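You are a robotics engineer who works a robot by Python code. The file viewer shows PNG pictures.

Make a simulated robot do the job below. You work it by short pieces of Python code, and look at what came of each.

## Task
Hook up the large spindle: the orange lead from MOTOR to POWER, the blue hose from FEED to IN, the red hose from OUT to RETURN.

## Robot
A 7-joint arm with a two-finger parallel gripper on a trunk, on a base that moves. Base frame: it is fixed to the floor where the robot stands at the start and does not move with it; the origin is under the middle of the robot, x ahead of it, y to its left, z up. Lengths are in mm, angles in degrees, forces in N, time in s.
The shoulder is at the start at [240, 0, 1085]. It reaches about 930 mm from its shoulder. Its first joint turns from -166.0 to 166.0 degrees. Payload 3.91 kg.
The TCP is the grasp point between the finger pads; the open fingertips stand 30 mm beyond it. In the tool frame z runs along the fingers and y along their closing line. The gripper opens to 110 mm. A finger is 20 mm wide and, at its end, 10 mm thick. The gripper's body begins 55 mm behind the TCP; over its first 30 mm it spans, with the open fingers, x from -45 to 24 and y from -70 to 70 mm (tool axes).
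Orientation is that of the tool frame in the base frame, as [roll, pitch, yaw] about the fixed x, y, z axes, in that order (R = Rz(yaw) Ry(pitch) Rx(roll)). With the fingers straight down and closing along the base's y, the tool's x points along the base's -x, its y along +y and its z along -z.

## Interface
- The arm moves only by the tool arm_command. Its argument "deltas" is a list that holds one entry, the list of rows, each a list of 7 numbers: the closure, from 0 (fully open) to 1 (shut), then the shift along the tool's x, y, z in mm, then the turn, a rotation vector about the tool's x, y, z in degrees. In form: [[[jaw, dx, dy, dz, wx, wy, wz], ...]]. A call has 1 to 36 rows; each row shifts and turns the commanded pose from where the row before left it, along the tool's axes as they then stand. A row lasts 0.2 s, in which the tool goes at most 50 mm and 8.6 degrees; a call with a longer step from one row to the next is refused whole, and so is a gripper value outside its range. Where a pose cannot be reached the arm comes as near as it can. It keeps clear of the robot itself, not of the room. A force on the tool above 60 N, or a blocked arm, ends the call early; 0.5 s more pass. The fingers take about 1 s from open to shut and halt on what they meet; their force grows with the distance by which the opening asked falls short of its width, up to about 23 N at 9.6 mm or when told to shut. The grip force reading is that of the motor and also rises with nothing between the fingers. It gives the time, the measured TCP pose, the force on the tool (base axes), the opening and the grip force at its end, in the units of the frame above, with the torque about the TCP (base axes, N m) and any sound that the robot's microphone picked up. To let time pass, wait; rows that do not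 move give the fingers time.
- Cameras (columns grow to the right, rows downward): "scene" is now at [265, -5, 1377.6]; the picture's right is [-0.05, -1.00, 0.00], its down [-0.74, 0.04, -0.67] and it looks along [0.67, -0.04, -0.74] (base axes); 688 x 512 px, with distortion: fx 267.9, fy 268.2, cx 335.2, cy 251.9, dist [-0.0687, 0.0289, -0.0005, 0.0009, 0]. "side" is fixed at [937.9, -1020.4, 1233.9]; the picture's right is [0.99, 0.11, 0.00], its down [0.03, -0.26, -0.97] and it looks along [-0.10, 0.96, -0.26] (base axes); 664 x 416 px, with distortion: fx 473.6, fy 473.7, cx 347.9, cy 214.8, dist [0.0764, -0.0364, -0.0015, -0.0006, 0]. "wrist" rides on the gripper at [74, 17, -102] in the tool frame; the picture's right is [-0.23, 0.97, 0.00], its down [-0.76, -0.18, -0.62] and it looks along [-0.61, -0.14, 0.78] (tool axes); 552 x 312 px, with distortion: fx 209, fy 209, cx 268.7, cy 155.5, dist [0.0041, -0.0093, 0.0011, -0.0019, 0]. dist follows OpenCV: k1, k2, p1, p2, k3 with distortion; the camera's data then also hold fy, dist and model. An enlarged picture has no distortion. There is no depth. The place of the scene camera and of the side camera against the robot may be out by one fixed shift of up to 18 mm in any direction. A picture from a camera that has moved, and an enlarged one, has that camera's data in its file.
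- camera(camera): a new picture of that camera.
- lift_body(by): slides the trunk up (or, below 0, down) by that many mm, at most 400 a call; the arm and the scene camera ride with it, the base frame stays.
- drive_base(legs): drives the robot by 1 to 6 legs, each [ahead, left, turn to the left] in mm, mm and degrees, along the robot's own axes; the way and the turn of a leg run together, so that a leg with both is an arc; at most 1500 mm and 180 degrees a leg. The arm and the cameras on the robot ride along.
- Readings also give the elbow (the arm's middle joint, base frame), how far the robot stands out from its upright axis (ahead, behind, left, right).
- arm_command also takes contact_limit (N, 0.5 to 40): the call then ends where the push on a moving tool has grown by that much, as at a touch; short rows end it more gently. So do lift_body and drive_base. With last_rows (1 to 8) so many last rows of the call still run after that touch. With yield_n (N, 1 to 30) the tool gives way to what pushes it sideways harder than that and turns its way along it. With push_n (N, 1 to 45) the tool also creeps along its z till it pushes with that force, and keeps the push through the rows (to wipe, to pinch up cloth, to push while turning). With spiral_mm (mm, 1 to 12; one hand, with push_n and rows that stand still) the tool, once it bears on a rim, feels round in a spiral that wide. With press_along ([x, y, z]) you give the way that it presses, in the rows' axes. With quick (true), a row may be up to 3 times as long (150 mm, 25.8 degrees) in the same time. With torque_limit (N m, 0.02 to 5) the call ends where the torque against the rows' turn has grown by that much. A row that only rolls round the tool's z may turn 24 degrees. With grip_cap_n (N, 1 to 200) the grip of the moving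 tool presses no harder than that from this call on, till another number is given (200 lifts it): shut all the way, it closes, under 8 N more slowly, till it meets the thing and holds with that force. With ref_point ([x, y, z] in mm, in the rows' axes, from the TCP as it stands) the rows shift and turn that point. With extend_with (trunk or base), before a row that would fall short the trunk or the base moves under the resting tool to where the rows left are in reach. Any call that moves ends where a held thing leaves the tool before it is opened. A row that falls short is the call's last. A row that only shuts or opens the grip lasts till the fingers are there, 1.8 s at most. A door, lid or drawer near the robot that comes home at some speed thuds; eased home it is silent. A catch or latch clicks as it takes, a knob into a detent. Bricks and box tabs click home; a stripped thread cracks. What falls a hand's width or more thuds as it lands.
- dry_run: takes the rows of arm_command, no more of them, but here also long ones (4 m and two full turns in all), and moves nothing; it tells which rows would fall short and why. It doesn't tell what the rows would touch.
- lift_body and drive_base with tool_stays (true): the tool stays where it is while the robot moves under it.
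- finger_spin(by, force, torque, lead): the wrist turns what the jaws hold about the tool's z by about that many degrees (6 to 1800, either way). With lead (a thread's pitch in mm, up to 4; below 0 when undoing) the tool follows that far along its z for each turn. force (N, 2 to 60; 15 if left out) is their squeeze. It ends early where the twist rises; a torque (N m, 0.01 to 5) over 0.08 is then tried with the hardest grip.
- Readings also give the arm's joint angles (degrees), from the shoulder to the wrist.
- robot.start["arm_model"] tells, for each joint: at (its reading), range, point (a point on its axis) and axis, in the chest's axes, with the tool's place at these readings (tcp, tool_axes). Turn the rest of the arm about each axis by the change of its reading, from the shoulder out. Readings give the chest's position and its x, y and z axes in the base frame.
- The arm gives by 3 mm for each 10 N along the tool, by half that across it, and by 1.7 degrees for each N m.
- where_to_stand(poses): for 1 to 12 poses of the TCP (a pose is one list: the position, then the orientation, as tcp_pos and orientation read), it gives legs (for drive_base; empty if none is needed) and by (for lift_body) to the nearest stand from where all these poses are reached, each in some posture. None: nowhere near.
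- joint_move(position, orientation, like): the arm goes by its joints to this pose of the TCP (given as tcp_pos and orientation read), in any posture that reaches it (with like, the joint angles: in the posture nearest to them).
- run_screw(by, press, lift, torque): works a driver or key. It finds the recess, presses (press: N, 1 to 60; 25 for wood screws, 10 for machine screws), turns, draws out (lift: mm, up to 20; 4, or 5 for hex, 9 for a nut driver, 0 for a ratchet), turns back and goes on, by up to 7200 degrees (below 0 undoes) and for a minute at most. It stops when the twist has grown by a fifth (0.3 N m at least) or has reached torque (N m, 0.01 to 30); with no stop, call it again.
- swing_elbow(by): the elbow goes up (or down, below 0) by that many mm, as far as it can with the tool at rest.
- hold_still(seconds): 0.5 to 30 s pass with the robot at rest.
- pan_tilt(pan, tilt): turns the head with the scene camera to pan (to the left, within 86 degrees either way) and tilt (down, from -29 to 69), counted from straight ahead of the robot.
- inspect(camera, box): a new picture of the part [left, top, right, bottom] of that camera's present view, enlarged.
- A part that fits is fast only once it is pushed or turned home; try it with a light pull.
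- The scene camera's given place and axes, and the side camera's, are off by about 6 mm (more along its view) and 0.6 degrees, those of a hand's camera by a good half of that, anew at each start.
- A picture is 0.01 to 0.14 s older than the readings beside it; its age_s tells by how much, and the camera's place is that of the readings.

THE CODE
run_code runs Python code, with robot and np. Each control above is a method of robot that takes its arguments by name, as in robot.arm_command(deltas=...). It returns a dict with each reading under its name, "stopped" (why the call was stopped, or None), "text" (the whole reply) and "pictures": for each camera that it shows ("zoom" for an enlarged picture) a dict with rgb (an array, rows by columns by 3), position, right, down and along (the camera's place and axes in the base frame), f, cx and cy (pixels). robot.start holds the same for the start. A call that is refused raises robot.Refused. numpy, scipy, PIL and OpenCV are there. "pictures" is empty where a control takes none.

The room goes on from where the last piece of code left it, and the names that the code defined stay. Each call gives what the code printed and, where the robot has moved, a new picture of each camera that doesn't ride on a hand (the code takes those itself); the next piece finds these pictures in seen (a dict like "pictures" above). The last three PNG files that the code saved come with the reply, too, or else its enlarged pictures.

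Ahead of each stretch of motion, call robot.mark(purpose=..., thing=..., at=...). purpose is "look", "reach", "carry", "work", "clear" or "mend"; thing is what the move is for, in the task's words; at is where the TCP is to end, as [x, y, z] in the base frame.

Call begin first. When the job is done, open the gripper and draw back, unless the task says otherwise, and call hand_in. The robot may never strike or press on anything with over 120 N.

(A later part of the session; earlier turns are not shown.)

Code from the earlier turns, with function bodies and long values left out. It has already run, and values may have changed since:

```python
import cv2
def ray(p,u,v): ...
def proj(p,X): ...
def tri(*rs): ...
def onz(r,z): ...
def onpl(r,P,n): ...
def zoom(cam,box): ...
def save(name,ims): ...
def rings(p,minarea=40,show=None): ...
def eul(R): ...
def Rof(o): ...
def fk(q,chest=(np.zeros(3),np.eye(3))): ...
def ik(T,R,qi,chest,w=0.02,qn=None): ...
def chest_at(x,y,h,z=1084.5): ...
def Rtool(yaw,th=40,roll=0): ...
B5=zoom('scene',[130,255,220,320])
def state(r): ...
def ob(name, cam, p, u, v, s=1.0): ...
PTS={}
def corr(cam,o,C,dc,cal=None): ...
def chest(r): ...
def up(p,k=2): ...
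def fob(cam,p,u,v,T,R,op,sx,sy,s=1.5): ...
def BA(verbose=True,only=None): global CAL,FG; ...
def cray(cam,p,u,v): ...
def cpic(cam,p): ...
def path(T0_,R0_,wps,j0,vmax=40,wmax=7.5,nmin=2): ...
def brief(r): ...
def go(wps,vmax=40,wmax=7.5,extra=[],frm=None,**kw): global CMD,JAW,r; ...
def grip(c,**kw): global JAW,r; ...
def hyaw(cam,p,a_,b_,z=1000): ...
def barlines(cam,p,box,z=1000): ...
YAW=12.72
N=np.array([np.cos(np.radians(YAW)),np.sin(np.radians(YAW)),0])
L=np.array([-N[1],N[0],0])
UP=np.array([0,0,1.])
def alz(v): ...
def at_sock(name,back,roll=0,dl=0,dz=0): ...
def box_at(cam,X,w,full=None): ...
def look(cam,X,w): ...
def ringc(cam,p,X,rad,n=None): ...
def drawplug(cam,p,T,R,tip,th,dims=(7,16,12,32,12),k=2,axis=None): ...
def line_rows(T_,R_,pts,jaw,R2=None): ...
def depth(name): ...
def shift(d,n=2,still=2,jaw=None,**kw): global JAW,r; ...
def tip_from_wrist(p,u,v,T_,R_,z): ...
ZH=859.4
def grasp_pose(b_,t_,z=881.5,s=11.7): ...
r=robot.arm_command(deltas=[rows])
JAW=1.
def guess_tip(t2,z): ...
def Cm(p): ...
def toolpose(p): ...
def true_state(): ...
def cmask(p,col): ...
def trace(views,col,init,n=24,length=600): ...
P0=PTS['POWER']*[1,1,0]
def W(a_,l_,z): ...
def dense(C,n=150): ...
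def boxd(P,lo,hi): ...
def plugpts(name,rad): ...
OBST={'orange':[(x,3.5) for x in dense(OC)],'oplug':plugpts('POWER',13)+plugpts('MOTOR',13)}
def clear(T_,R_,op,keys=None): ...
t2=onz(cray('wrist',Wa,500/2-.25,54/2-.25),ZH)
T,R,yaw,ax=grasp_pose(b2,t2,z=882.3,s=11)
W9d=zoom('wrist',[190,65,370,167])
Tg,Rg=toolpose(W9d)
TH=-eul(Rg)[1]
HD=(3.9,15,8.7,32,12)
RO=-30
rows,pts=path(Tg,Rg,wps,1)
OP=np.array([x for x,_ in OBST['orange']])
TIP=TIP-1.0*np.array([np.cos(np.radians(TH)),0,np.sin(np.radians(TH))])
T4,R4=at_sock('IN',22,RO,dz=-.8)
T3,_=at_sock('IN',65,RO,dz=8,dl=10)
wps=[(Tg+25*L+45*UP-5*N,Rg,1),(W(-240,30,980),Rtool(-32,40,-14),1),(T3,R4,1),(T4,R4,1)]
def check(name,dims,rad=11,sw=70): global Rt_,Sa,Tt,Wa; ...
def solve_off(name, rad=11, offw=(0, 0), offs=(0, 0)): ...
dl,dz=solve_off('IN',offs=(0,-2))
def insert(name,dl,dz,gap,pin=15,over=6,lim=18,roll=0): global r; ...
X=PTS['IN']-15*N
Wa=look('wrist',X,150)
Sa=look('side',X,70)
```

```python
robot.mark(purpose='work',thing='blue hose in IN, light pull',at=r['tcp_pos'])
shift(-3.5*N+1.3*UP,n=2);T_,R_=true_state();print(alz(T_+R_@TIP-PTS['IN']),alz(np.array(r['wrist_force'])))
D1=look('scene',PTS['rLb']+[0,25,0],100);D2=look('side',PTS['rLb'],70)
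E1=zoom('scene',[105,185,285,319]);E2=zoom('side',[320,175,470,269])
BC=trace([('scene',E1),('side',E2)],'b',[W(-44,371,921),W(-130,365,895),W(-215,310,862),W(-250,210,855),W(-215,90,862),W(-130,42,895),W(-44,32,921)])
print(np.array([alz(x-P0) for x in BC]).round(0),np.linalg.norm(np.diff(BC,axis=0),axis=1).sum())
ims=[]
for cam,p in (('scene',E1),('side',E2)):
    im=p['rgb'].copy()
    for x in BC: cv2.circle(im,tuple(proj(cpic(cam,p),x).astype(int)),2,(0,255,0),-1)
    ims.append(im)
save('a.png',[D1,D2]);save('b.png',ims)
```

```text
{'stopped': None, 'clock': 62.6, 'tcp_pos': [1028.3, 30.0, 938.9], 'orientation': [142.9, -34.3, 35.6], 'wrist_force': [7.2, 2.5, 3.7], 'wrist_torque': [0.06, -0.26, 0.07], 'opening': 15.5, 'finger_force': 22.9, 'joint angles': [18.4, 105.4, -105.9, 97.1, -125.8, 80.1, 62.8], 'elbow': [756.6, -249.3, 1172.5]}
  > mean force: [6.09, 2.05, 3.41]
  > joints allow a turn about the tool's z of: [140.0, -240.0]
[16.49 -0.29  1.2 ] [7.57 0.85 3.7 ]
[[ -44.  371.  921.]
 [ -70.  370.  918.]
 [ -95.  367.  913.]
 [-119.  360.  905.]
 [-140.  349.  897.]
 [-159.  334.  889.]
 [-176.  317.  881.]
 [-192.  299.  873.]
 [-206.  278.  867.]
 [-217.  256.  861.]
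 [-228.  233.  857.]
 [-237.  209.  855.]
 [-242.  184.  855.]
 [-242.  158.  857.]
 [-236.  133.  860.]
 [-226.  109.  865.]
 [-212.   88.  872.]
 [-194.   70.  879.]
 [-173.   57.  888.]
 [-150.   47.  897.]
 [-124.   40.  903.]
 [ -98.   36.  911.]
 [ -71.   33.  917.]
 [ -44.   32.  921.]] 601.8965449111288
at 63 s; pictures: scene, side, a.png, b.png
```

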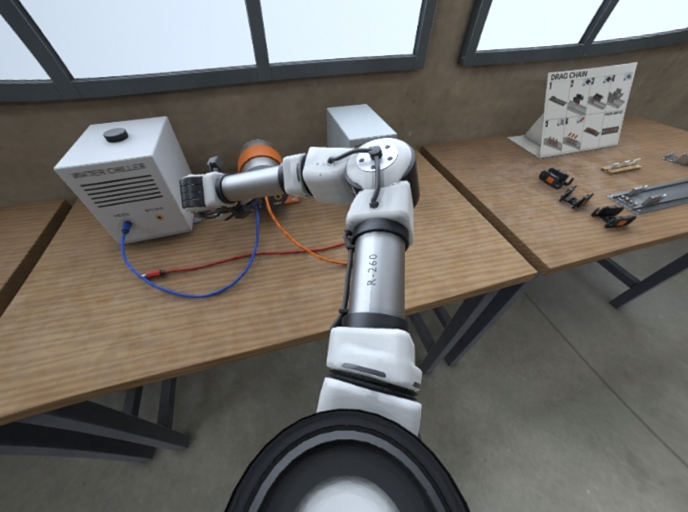

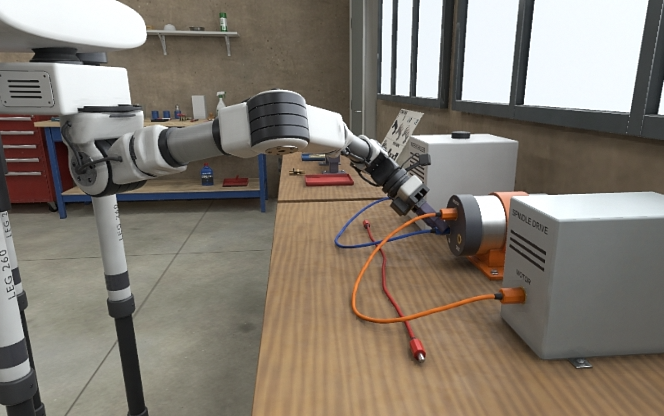

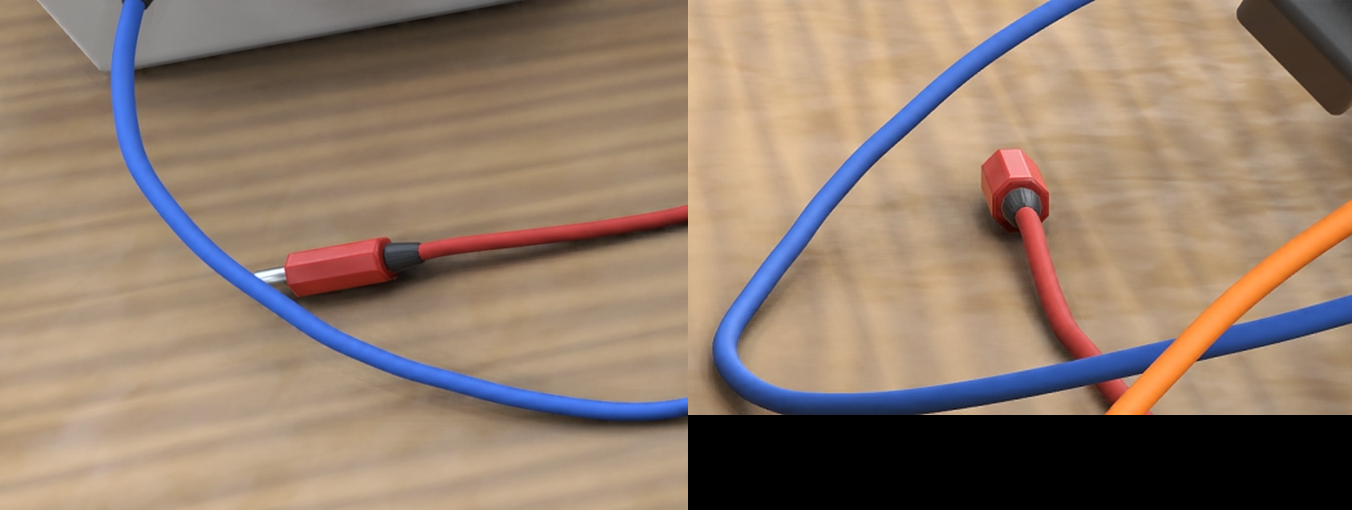

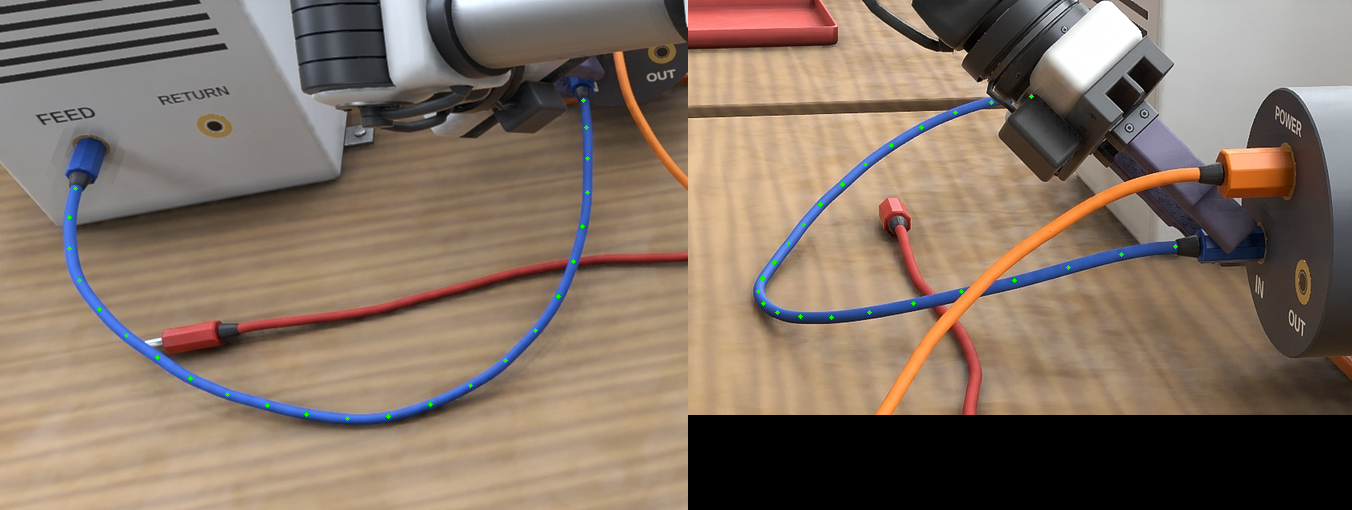

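```python
OBST['blue']=[(x,3.5) for x in dense(BC)];OBST['bplug']=plugpts('FEED',9.5)+plugpts('IN',9.5)
b_=onz(cray('scene',D1,421,252),ZH)
print(b_,PTS['rLb'],tri(cray('scene',D1,421,252),cray('side',D2,1028-688,213)))
t_=onz(cray('scene',B5,778-688,167),ZH);b0=onz(cray('scene',B5,963-688,135),ZH);print(b0,t_,np.linalg.norm(t_-b0))
T,R,yaw,ax=grasp_pose(b_,t_,z=882.3,s=11);print(yaw,alz(T-P0))
for op in (38,32,28): print(op,clear(T,R,op,['blue']),clear(T-25*R[:,2],R,op,['blue']))
Tc,Rc=true_state()
wps=[(Tc-50*Rc[:,2],Rc,.71),(W(-150,130,1000),Rtool(58,40,-12),.71),(T-65*R[:,2],R,.71)]
rows,pts=path(Tc,Rc,wps+[(T,R,.71)],.71);print(robot.dry_run(deltas=[rows])['text'])
q=np.array(r['joint angles'])
for p_,R_ in pts:
    q,e=ik(p_,R_,q,chest(r));print(alz(p_-P0).round(0),clear(p_,R_,32),np.round(q),alz(fk(q,chest(r))[2][3]-P0).round(0))
```

```text
[866.47 238.96 859.4 ] [866.37 238.86 859.87] (array([866.52, 238.79, 860.28]), [0.6, 0.6])
[866.54 239.59 859.4 ] [856.22 296.84 859.4 ] 58.1730021263905
100.03728253001363 [-144.17  293.81  882.3 ]
38 {'blue': ('f-', 2.4), 'tab': 2.6} {'blue': ('f-', 7.4), 'tab': 21.7}
32 {'blue': ('f-', 4.7), 'tab': 2.6} {'blue': ('f-', 9.1), 'tab': 21.7}
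28 {'blue': ('f-', 6.2), 'tab': 2.6} {'blue': ('f-', 10.5), 'tab': 21.7}
every row is in reach
[-40.  48. 950.] {'orange': ('F+', 15.0), 'oplug': ('F+', 7.1), 'blue': ('f-', 17.3), 'bplug': ('f-', 5.7), 'tab': 61.3} [  19.  106. -105.   98. -125.   81.   63.] [-365. -166. 1180.]
[-61.  60. 972.] {'orange': ('f+', 19.5), 'oplug': ('f+', 14.1), 'blue': ('f-', 29.2), 'bplug': ('f-', 26.8), 'tab': 83.0} [  19.  109. -103.  102. -122.   84.   64.] [-369. -166. 1195.]
[-80.  72. 981.] {'orange': ('f+', 32.8), 'oplug': ('f+', 34.9), 'blue': ('f+', 41.7), 'bplug': ('f+', 42.7), 'tab': 91.6} [  23.  109. -100.  107. -121.   81.   62.] [-380. -182. 1201.]
[-98.  83. 987.] {'orange': ('f+', 47.6), 'oplug': ('f+', 55.2), 'blue': ('f+', 53.5), 'bplug': ('f+', 58.3), 'tab': 98.6} [  27.  110.  -96.  112. -120.   76.   58.] [-393. -201. 1203.]
[-115.   93.  992.] {'orange': ('f+', 62.7), 'oplug': ('f+', 74.2), 'blue': ('f+', 63.8), 'bplug': ('f+', 72.7), 'tab': 104.3} [  30.  109.  -94.  116. -119.   72.   54.] [-405. -219. 1201.]
[-128.  103.  996.] {'orange': ('f+', 77.9), 'oplug': ('f+', 91.8), 'blue': ('f+', 73.9), 'bplug': ('f+', 86.8), 'tab': 108.9} [  33.  108.  -91.  118. -116.   67.   48.] [-416. -236. 1196.]
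[-140.  113.  999.] {'orange': ('f+', 93.3), 'oplug': ('f+', 108.2), 'blue': ('f+', 84.1), 'bplug': ('f+', 100.2), 'tab': 112.3} [  36.  106.  -89.  120. -113.   62.   42.] [-425. -249. 1188.]
[-147.  124. 1000.] {'orange': ('F+', 107.4), 'oplug': ('f+', 123.7), 'blue': ('f+', 95.0), 'bplug': ('f+', 112.9), 'tab': 114.6} [  38.  104.  -87.  120. -109.   57.   34.] [-430. -259. 1176.]
[-151.  136.  999.] {'orange': ('body', 111.7), 'oplug': ('body', 132.8), 'blue': ('f+', 106.8), 'bplug': ('f+', 125.1), 'tab': 115.0} [  38.  102.  -86.  118. -103.   54.   24.] [-429. -262. 1163.]
[-153.  153.  994.] {'orange': ('body', 114.2), 'oplug': ('body', 131.6), 'blue': ('box', 118.4), 'bplug': ('f+', 138.9), 'tab': 110.4} [ 36.  99. -86. 116. -97.  53.  13.] [-420. -257. 1148.]
[-152.  174.  984.] {'orange': ('body', 121.0), 'oplug': ('body', 134.0), 'blue': ('box', 114.2), 'bplug': ('body', 139.2), 'tab': 101.5} [ 34.  96. -86. 112. -91.  53.   3.] [-406. -247. 1129.]
[-150.  197.  971.] {'orange': ('body', 131.5), 'oplug': ('body', 140.9), 'blue': ('f-', 96.6), 'bplug': ('body', 138.3), 'tab': 89.1} [ 30.  93. -86. 107. -86.  54.  -8.] [-391. -230. 1107.]
[-148.  221.  955.] {'orange': ('wr', 135.1), 'oplug': ('body', 145.2), 'blue': ('f-', 75.2), 'bplug': ('f+', 143.5), 'tab': 74.0} [ 26.  89. -85. 102. -81.  56. -18.] [-375. -209. 1084.]
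[-146.  245.  937.] {'orange': ('wr', 136.5), 'oplug': ('wr', 144.4), 'blue': ('f-', 51.7), 'bplug': ('f+', 119.1), 'tab': 57.2} [ 21.  86. -85.  96. -77.  59. -28.] [-361. -183. 1063.]
[-145.  270.  913.] {'orange': ('wr', 138.2), 'oplug': ('wr', 143.8), 'blue': ('f-', 20.8), 'bplug': ('f+', 102.3), 'tab': 33.3} [ 17.  84. -86.  93. -77.  58. -30.] [-351. -162. 1049.]
[-144.  287.  891.] {'orange': ('wr', 137.1), 'oplug': ('wr', 142.8), 'blue': ('f-', 4.4), 'bplug': ('F+', 98.3), 'tab': 11.1} [ 15.  82. -88.  91. -79.  56. -30.] [-347. -148. 1039.]
[-144.  294.  882.] {'orange': ('wr', 136.7), 'oplug': ('wr', 142.7), 'blue': ('f-', 4.7), 'bplug': ('F+', 96.3), 'tab': 2.6} [ 14.  82. -89.  90. -80.  56. -30.] [-345. -143. 1035.]
at 63 s; pictures: scene, side
```

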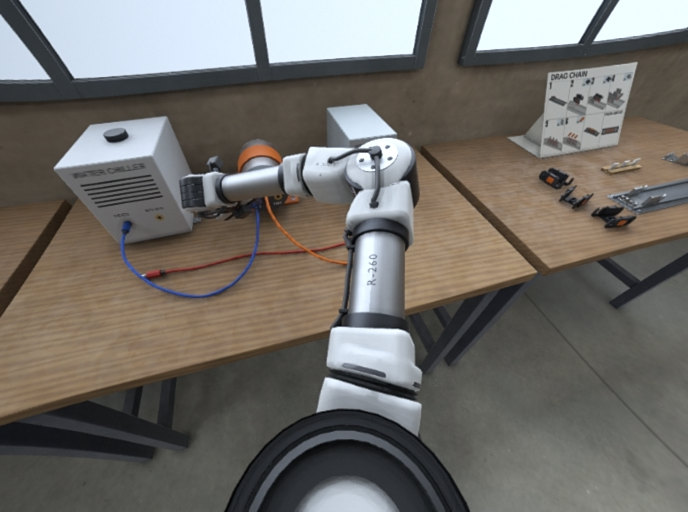

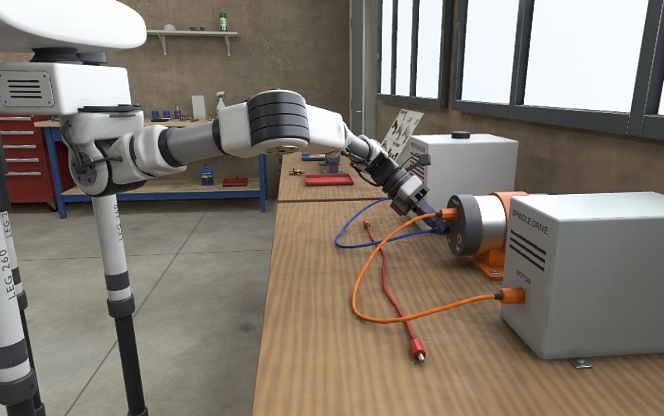

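```python
robot.mark(purpose='clear',thing='blue hose in IN',at=list(wps[0][0]))
grip(.73)
robot.mark(purpose='reach',thing='red hose',at=list(T))
wps=[(w[0],w[1],.73) for w in wps]
go(wps,frm=true_state())
Wa=look('wrist',(b_+t_)/2,130);Sa=look('side',PTS['IN']-15*N,105)
save('a.png',up(Wa));save('b.png',Sa)
```

```text
{'stopped': None, 'clock': 63.8, 'tcp_pos': [1028.4, 30.0, 938.9], 'orientation': [142.9, -34.3, 35.6], 'wrist_force': [0.5, 0.0, -0.6], 'wrist_torque': [0.0, 0.02, 0.0], 'opening': 29.6, 'finger_force': 0.0, 'joint angles': [18.4, 105.4, -106.0, 97.1, -125.8, 80.1, 62.8], 'elbow': [751.2, -248.9, 1172.5]}
  > mean force: [-0.08, 0.02, -0.34]
  > joints allow a turn about the tool's z of: [140.0, -240.0]
{'stopped': None, 'clock': 67.4, 'tcp_pos': [867.0, 208.7, 930.0], 'orientation': [-179.0, -39.8, 99.4], 'wrist_force': [0.9, 0.1, 0.8], 'wrist_torque': [0.03, 0.0, 0.02], 'opening': 29.6, 'finger_force': 0.1, 'joint angles': [19.5, 84.7, -84.7, 94.6, -75.5, 60.4, -29.8], 'elbow': [760.6, -255.3, 1054.0]}
  > joints allow a turn about the tool's z of: [240.0, -140.0]
rows 16 err [-4.83  0.05 -2.09] [-0.33  0.72  0.  ]
at 67 s; pictures: scene, side, a.png, b.png
```

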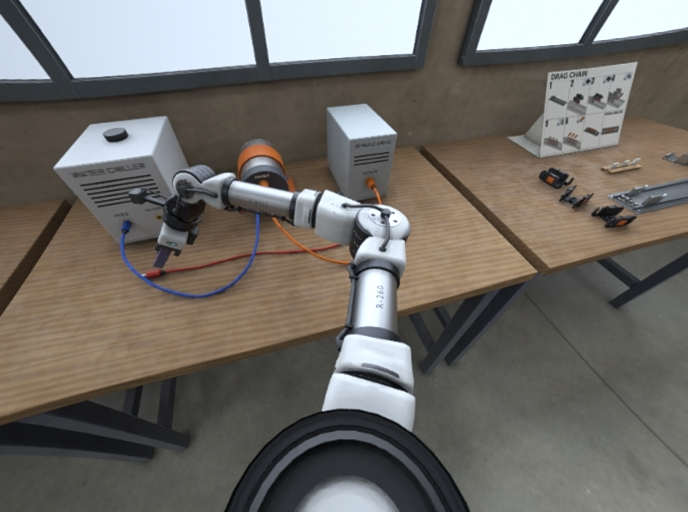

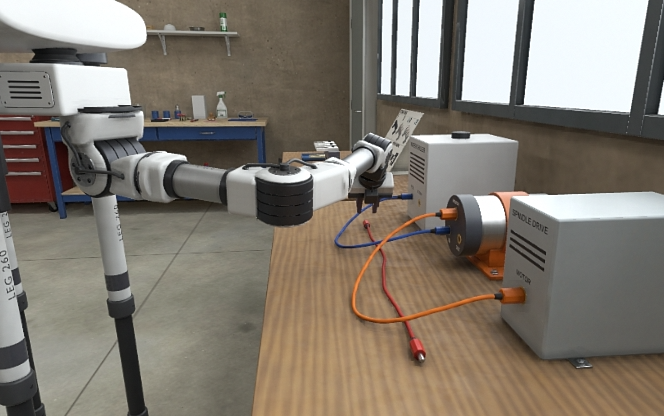

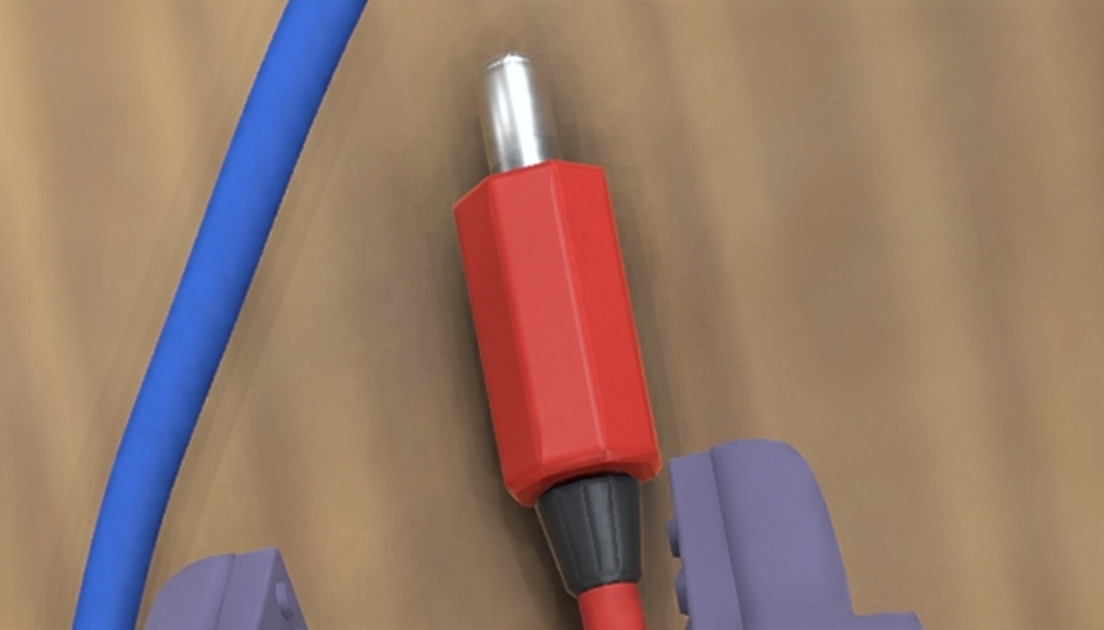

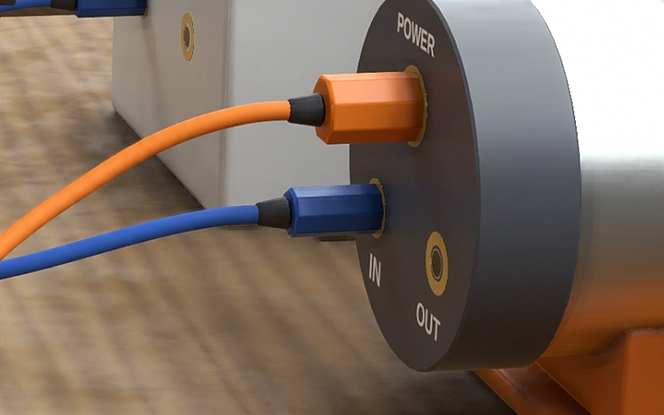

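```python
b2=onz(cray('wrist',Wa,608/2-.25,590/2-.25),ZH);t2=onz(cray('wrist',Wa,507/2-.25,63/2-.25),ZH)
print(b2,t2,np.linalg.norm(t2-b2),b_,t_,true_state()[0])
T,R,yaw,ax=grasp_pose(b2,t2,z=882.6,s=10.5);print(T,yaw)
go([(T-28*R[:,2],R,.73),(T,R,.73)],vmax=25,frm=true_state())
print(true_state()[0]-T)
W8=zoom('wrist',[190,65,370,167]);save('a.png',up(W8))
```

```text
[867.01 238.3  859.4 ] [855.97 296.31 859.4 ] 59.04438176587661 [866.47 238.96 859.4 ] [856.22 296.84 859.4 ] [867.53 208.74 930.5 ]
[865.05 248.62 882.6 ] 100.77314607224312
{'stopped': None, 'clock': 68.9, 'tcp_pos': [865.4, 247.7, 880.9], 'orientation': [-179.8, -40.2, 100.3], 'wrist_force': [-0.3, 0.6, 0.2], 'wrist_torque': [-0.05, 0.0, 0.01], 'opening': 29.6, 'finger_force': 0.1, 'joint angles': [14.0, 81.3, -88.2, 90.0, -79.2, 56.0, -30.9], 'elbow': [761.4, -222.0, 1035.3]}
  > joints allow a turn about the tool's z of: [260.0, -140.0]
rows 5 err [ 0.35 -0.92 -1.7 ] [ 0.17  0.19 -0.34]
[ 0.14  0.63 -1.73]
at 69 s; pictures: scene, side, a.png
```

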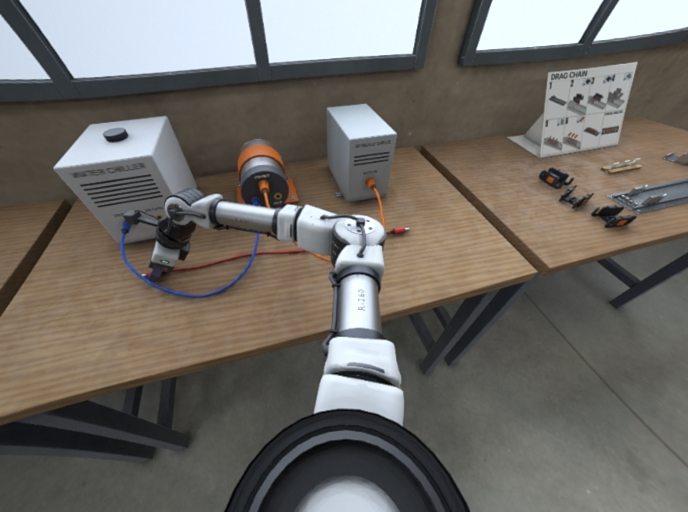

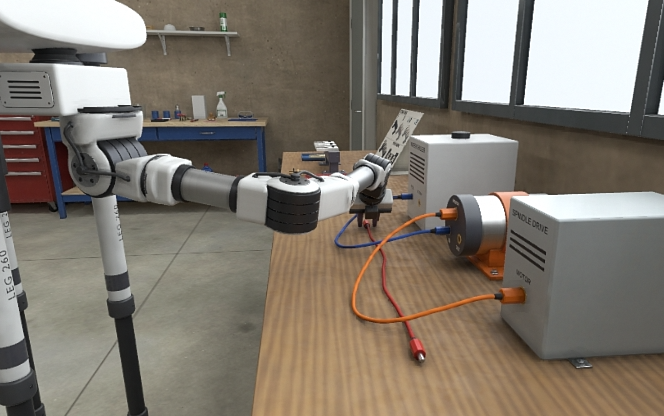

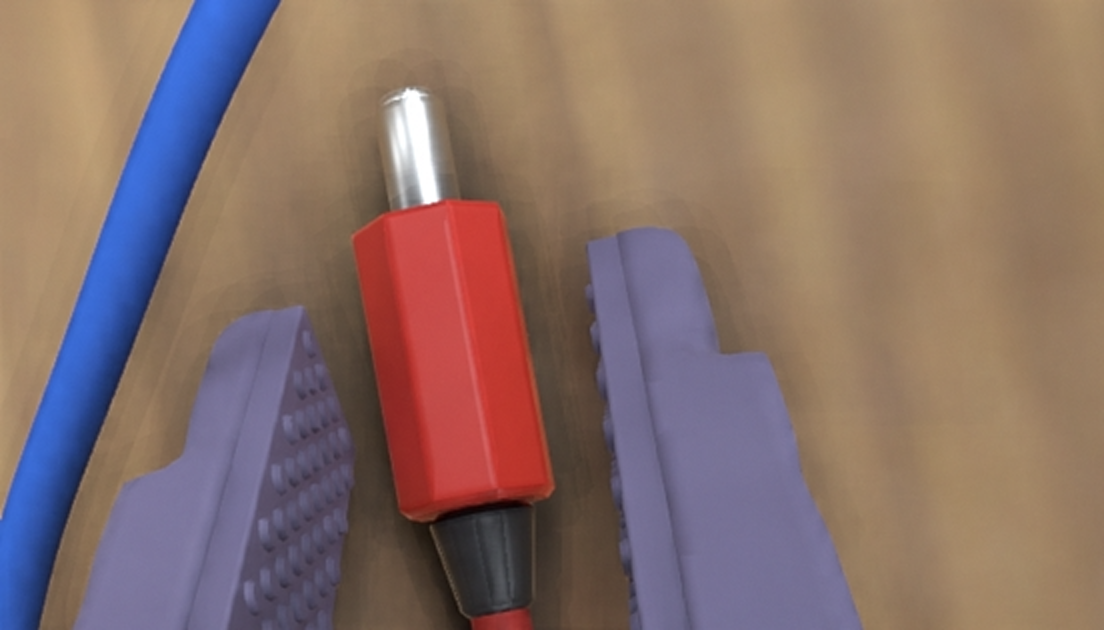

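```python
grip(1.)
W9e=zoom('wrist',[190,65,370,167]);Tg,Rg=toolpose(W9e)
TIP=guess_tip(t2-.3*ax,ZH);TIP[1]=0;TH=-eul(Rg)[1];print(TIP,TH)
save('a.png',drawplug('wrist',W9e,Tg,Rg,TIP,TH,HD))
T4,R4=at_sock('RETURN',22);T3,_=at_sock('RETURN',45,dz=3)
wps=[(Tg-10*L+22*UP+12*N,Rtool(92),1),(W(-112,286,940),Rtool(52),1),(T3,R4,1),(T4,R4,1)]
rows,pts=path(Tg,Rg,wps,1)
print(robot.dry_run(deltas=[rows])['text'])
BP=np.array([x for x,_ in OBST['blue']])
for p_,R_ in pts: print(alz(p_-P0).round(0),clear(p_,R_,16,['blue','bplug']),np.linalg.norm(BP-(p_+R_@TIP),axis=1).min().round(0),alz(p_+R_@TIP-P0).round(0))
```

```text
{'stopped': None, 'clock': 69.7, 'tcp_pos': [865.4, 247.1, 881.2], 'orientation': [-179.8, -40.2, 100.3], 'wrist_force': [0.5, 0.9, -0.3], 'wrist_torque': [0.01, 0.02, 0.01], 'opening': 15.9, 'finger_force': 22.7, 'joint angles': [14.2, 81.3, -88.2, 90.1, -79.2, 56.0, -30.9], 'elbow': [765.1, -222.6, 1031.1]}
  > mean force: [0.1, -0.09, 0.19]
  > joints allow a turn about the tool's z of: [260.0, -140.0]
[22.45  0.   48.58] 40.27501246992235
every row is in reach
[-139.  289.  889.] {'blue': ('f-', 14.8), 'bplug': ('F+', 99.6), 'tab': 9.1} 31.0 [-135.  337.  866.]
[-131.  282.  904.] {'blue': ('f-', 22.4), 'bplug': ('f+', 92.0), 'tab': 24.2} 31.0 [-122.  330.  881.]
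[-126.  282.  915.] {'blue': ('f-', 28.6), 'bplug': ('f+', 86.6), 'tab': 34.8} 35.0 [-111.  328.  892.]
[-122.  282.  923.] {'blue': ('f-', 33.9), 'bplug': ('f+', 83.6), 'tab': 43.7} 39.0 [-101.  326.  901.]
[-119.  283.  931.] {'blue': ('f-', 38.1), 'bplug': ('f+', 82.3), 'tab': 50.9} 43.0 [-92. 323. 908.]
[-116.  285.  936.] {'blue': ('f-', 41.5), 'bplug': ('f-', 80.1), 'tab': 56.2} 47.0 [-84. 321. 913.]
[-113.  286.  939.] {'blue': ('f-', 44.3), 'bplug': ('f-', 75.4), 'tab': 59.8} 52.0 [-76. 317. 917.]
[-110.  287.  942.] {'blue': ('f-', 46.9), 'bplug': ('f-', 70.5), 'tab': 62.0} 57.0 [-69. 313. 919.]
[-108.  287.  944.] {'blue': ('f-', 49.5), 'bplug': ('f-', 67.3), 'tab': 64.0} 63.0 [-64. 308. 921.]
[-105.  288.  945.] {'blue': ('f-', 51.4), 'bplug': ('f-', 65.0), 'tab': 65.6} 68.0 [-59. 303. 923.]
[-102.  289.  946.] {'blue': ('f-', 53.1), 'bplug': ('f-', 63.0), 'tab': 66.7} 74.0 [-54. 297. 924.]
[-96. 290. 947.] {'blue': ('F-', 54.0), 'bplug': ('f-', 60.9), 'tab': 67.2} 79.0 [-48. 292. 924.]
[-83. 291. 946.] {'blue': ('F-', 54.0), 'bplug': ('f-', 56.4), 'tab': 65.9} 81.0 [-34. 291. 923.]
[-71. 291. 944.] {'blue': ('F-', 54.5), 'bplug': ('f-', 53.1), 'tab': 64.3} 83.0 [-22. 291. 921.]
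at 70 s; pictures: scene, side, a.png
```

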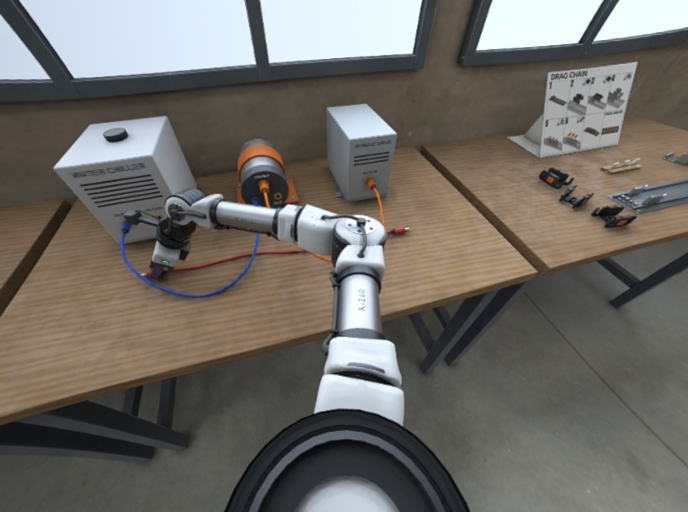

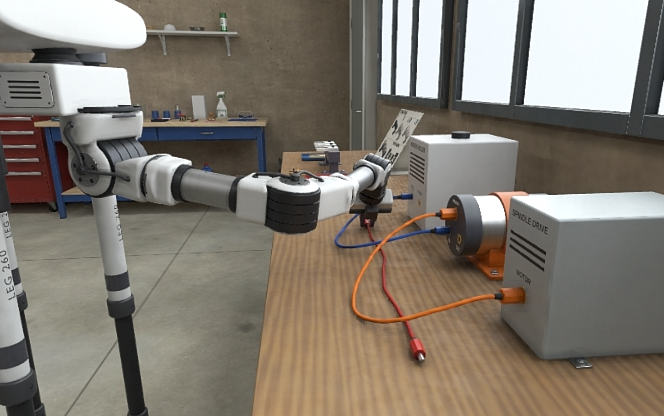

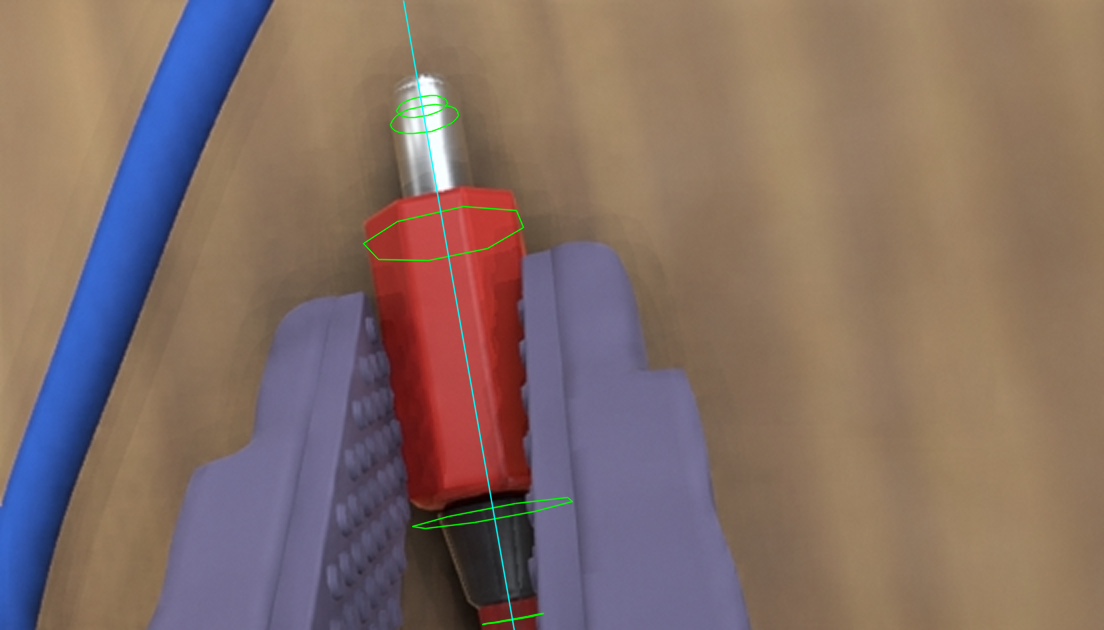

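```python
TIP=TIP+2.4*np.array([np.cos(np.radians(TH)),0,np.sin(np.radians(TH))])
T4,R4=at_sock('RETURN',22,dz=-.5);T3,_=at_sock('RETURN',45,dz=2)
wps=[(Tg-10*L+22*UP+12*N,Rtool(92),1),(W(-114,286,940),Rtool(52),1),(T3,R4,1),(T4,R4,1)]
robot.mark(purpose='carry',thing='red hose to RETURN',at=list(at_sock('RETURN',-15)[0]))
go(wps,frm=(Tg,Rg))
check('RETURN',HD)
```

```text
{'stopped': None, 'clock': 72.9, 'tcp_pos': [933.5, 260.9, 946.6], 'orientation': [179.8, -40.4, 13.1], 'wrist_force': [-0.7, -0.1, -0.5], 'wrist_torque': [0.01, 0.0, 0.02], 'opening': 15.8, 'finger_force': 22.4, 'joint angles': [-1.2, 97.8, -95.5, 89.6, -122.4, 77.5, 83.2], 'elbow': [765.9, -127.9, 1132.4]}
  > joints allow a turn about the tool's z of: [120.0, -260.0]
rows 14 err [-1.02 -1.52  3.17] [-0.12 -0.16  0.25]
tip-socket [-21.83  -0.57   2.94]
wrist (array([266.94,  94.96]), array([-0.4 ,  1.18, 10.46]))
side (array([428.14, 206.27]), array([-0.48, -0.04, 10.23]))
at 73 s; pictures: scene, side, a.png, b.png
```

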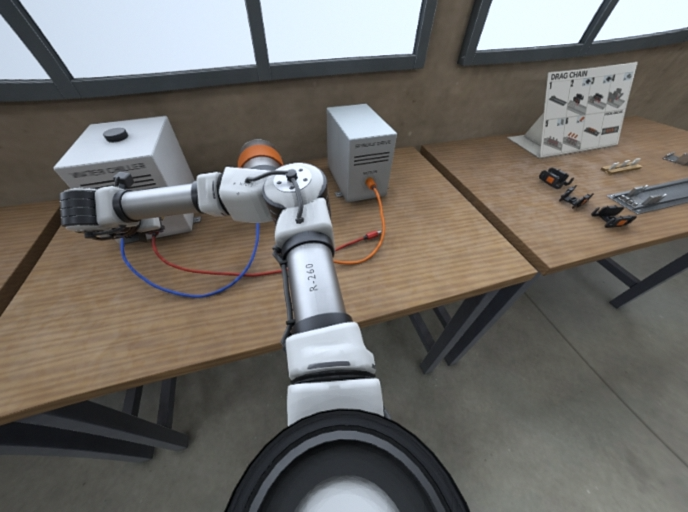

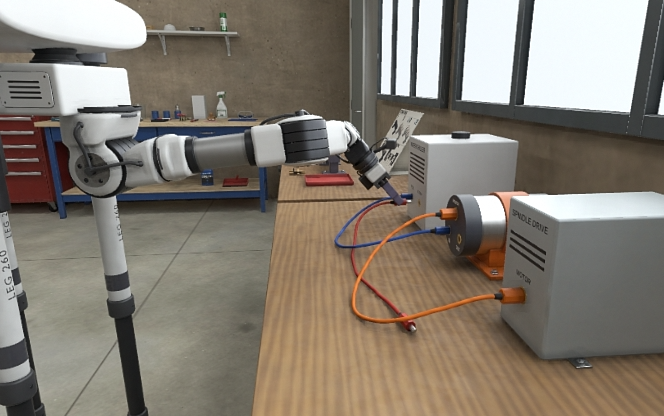

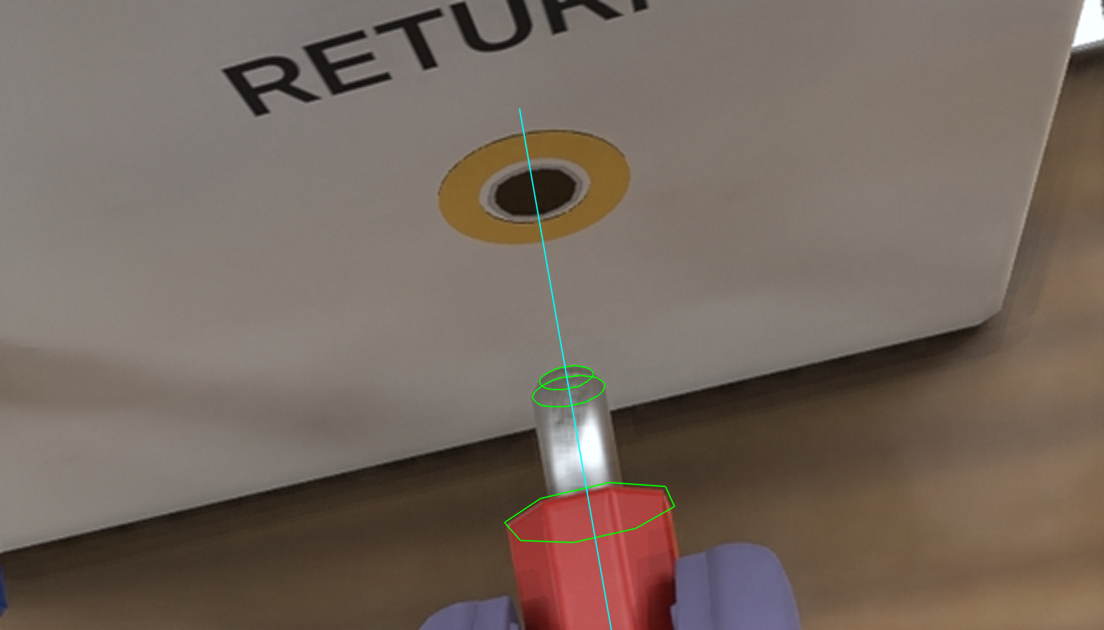

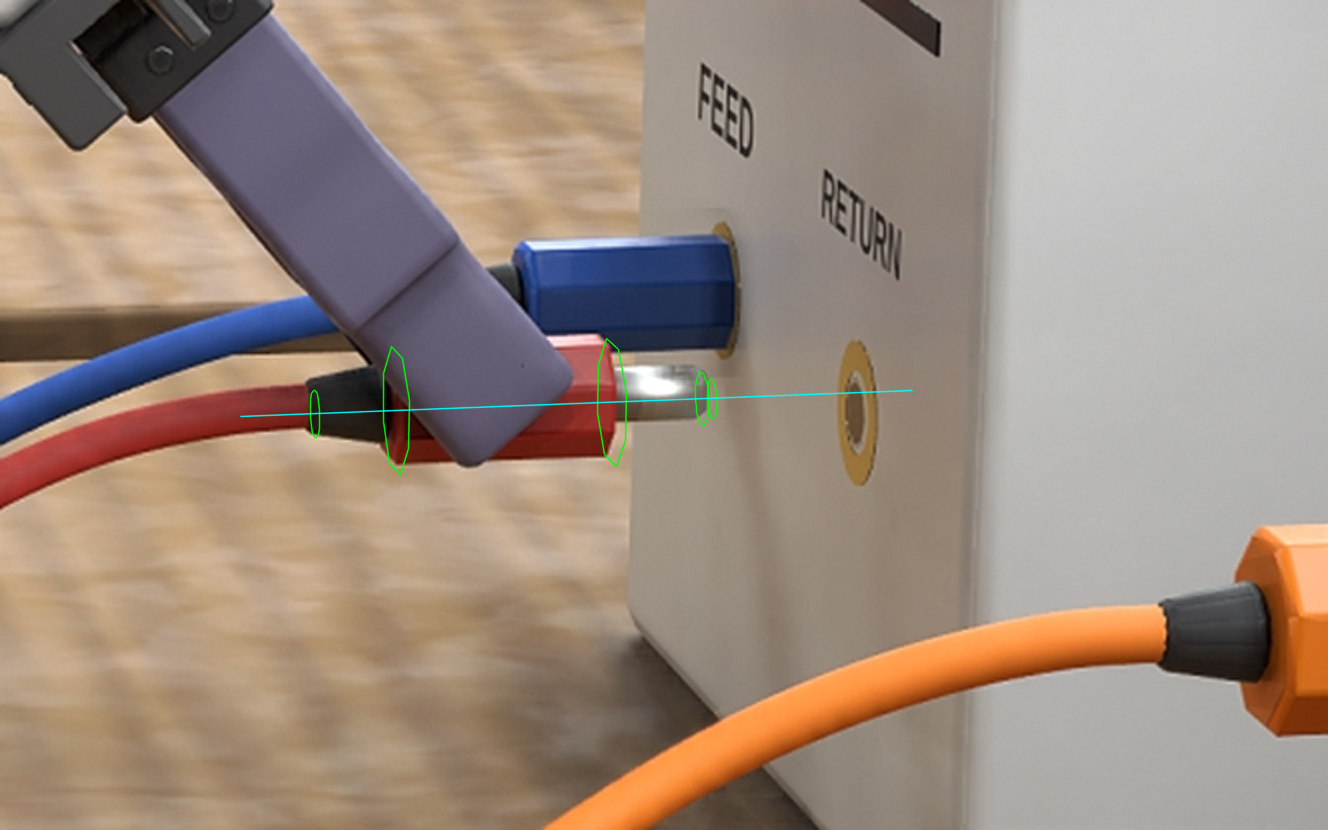

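```python
dl,dz=solve_off('RETURN',offw=(3,0),offs=(0,-6));print(dl,dz)
robot.mark(purpose='work',thing='red hose into RETURN',at=list(at_sock('RETURN',-15)[0]))
insert('RETURN',dl,dz,22.3)
X=PTS['RETURN']-15*N
Wa=look('wrist',X,150);Sa=look('side',X,70)
save('a.png',[Wa,Sa])
```

```text
0.7995705550276679 -4.066082664860437
{'stopped': "stopped in row 9: the force on the tool changed by as much as was asked; the commanded pose now lies on the row's line, as far along as the tool got", 'clock': 75.7, 'tcp_pos': [956.5, 268.4, 942.2], 'orientation': [-179.9, -39.5, 12.4], 'wrist_force': [-4.5, -0.7, -0.3], 'wrist_torque': [-0.02, 0.09, 0.01], 'opening': 15.8, 'finger_force': 23.3, 'joint angles': [-3.1, 96.7, -95.5, 83.4, -121.4, 75.6, 79.7], 'elbow': [764.1, -113.3, 1123.6]}
  > joints allow a turn about the tool's z of: [120.0, -260.0]
  > stopped in row 9: the force on the tool changed by as much as was asked; the commanded pose now lies on the row's line, as far along as the tool got
tip-socket [ 0.77  2.14 -3.25] F [-4.54  0.31 -0.3 ]
at 76 s; pictures: scene, side, a.png
```

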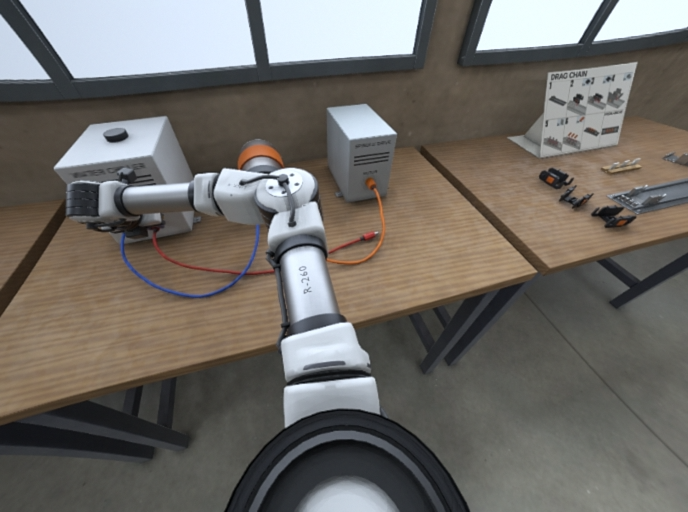

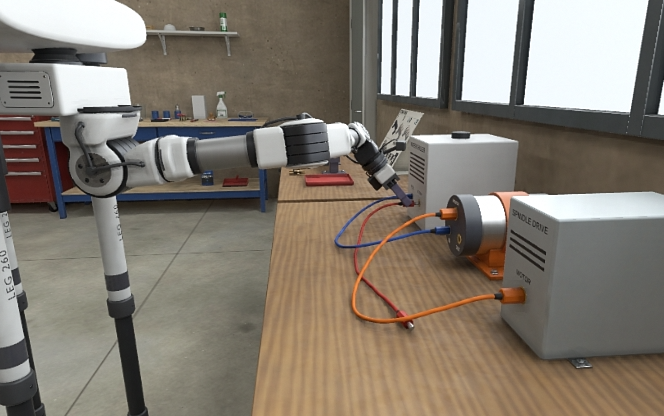

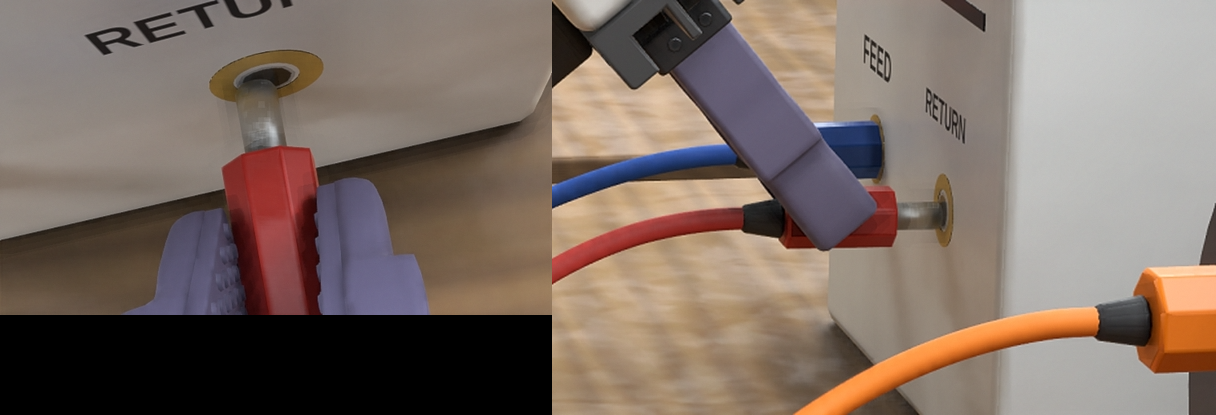

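```python
X=PTS['RETURN']-10*N
Wa=look('wrist',X,100);Sa=look('side',X,50);Tt,Rt_=toolpose(Wa)
print(alz(Tt+Rt_@TIP-PTS['RETURN']),eul(Rt_))
for cam,p in (('wrist',Wa),('side',Sa)): print(ringc(cam,p,PTS['RETURN'],11))
save('a.png',drawplug('wrist',Wa,Tt,Rt_,TIP,TH,HD));save('b.png',drawplug('side',Sa,Tt,Rt_,TIP,TH,HD))
```

```text
[ 0.77  2.14 -3.25] [-179.92  -39.42   12.54]
(array([267.39,  78.66]), array([-0.71,  0.32, 10.63]))
(array([387.05, 212.68]), array([ 0.17, -0.3 , 10.19]))
at 76 s; pictures: a.png, b.png
```

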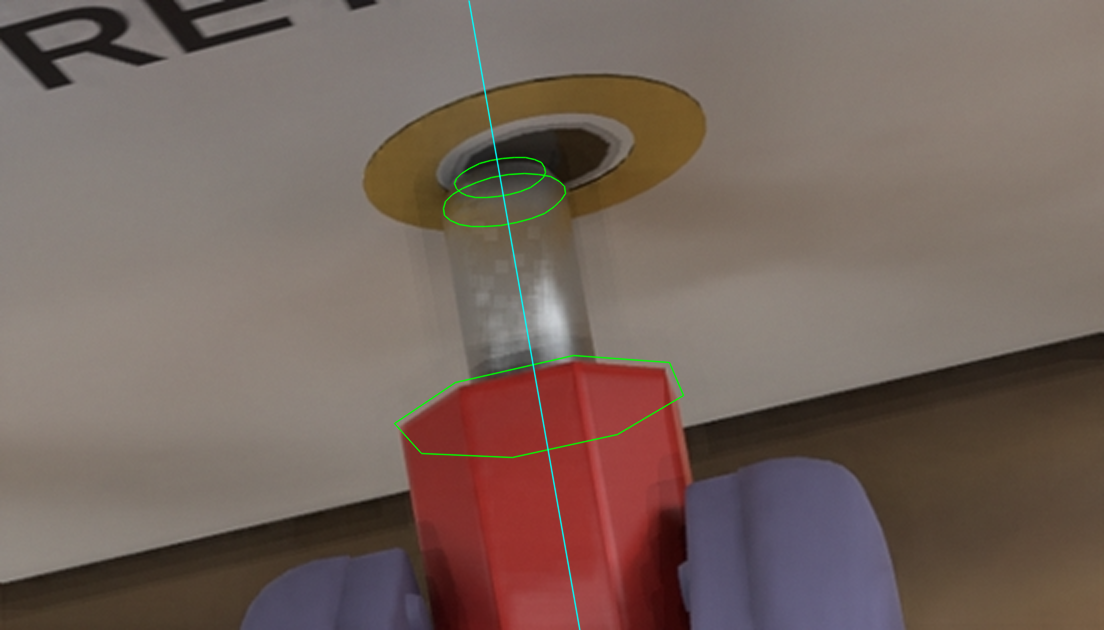

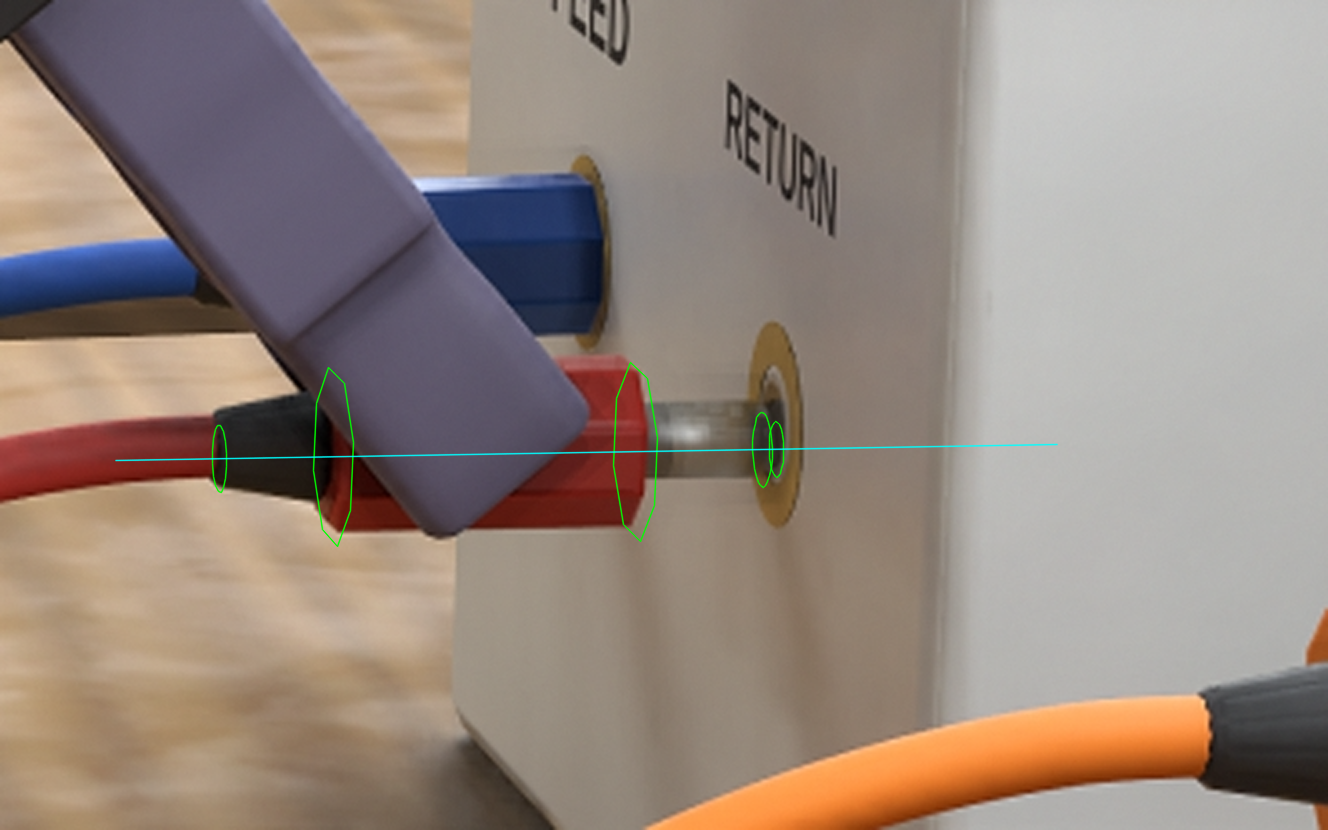

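```python
dl,dz=solve_off('RETURN',offw=(4,0),offs=(0,-10));print(dl,dz)
robot.mark(purpose='mend',thing='red hose into RETURN',at=list(at_sock('RETURN',-15)[0]))
rows=line_rows(Tt,Rt_,[Tt-2.5*N,Tt-3*N+dl*L+(dz-.3)*UP],1.)
r=robot.arm_command(deltas=[rows]);brief(r)
Wa=look('wrist',X,100);Sa=look('side',X,50);Tt,Rt_=toolpose(Wa)
print(alz(Tt+Rt_@TIP-PTS['RETURN']),eul(Rt_))
save('a.png',drawplug('wrist',Wa,Tt,Rt_,TIP,TH,HD));save('b.png',drawplug('side',Sa,Tt,Rt_,TIP,TH,HD))
```

```text
-2.4208741625724426 1.9961996508638
{'stopped': None, 'clock': 76.4, 'tcp_pos': [957.7, 265.8, 941.8], 'orientation': [180.0, -39.9, 12.5], 'wrist_force': [0.5, 0.5, -0.9], 'wrist_torque': [0.01, -0.01, 0.02], 'opening': 15.8, 'finger_force': 23.3, 'joint angles': [-2.6, 96.9, -95.6, 84.2, -121.9, 75.6, 80.1], 'elbow': [764.8, -117.1, 1127.6]}
  > joints allow a turn about the tool's z of: [120.0, -260.0]
[ 2.15 -1.18 -1.02] [179.9  -39.88  12.61]
at 77 s; pictures: scene, side, a.png, b.png
```

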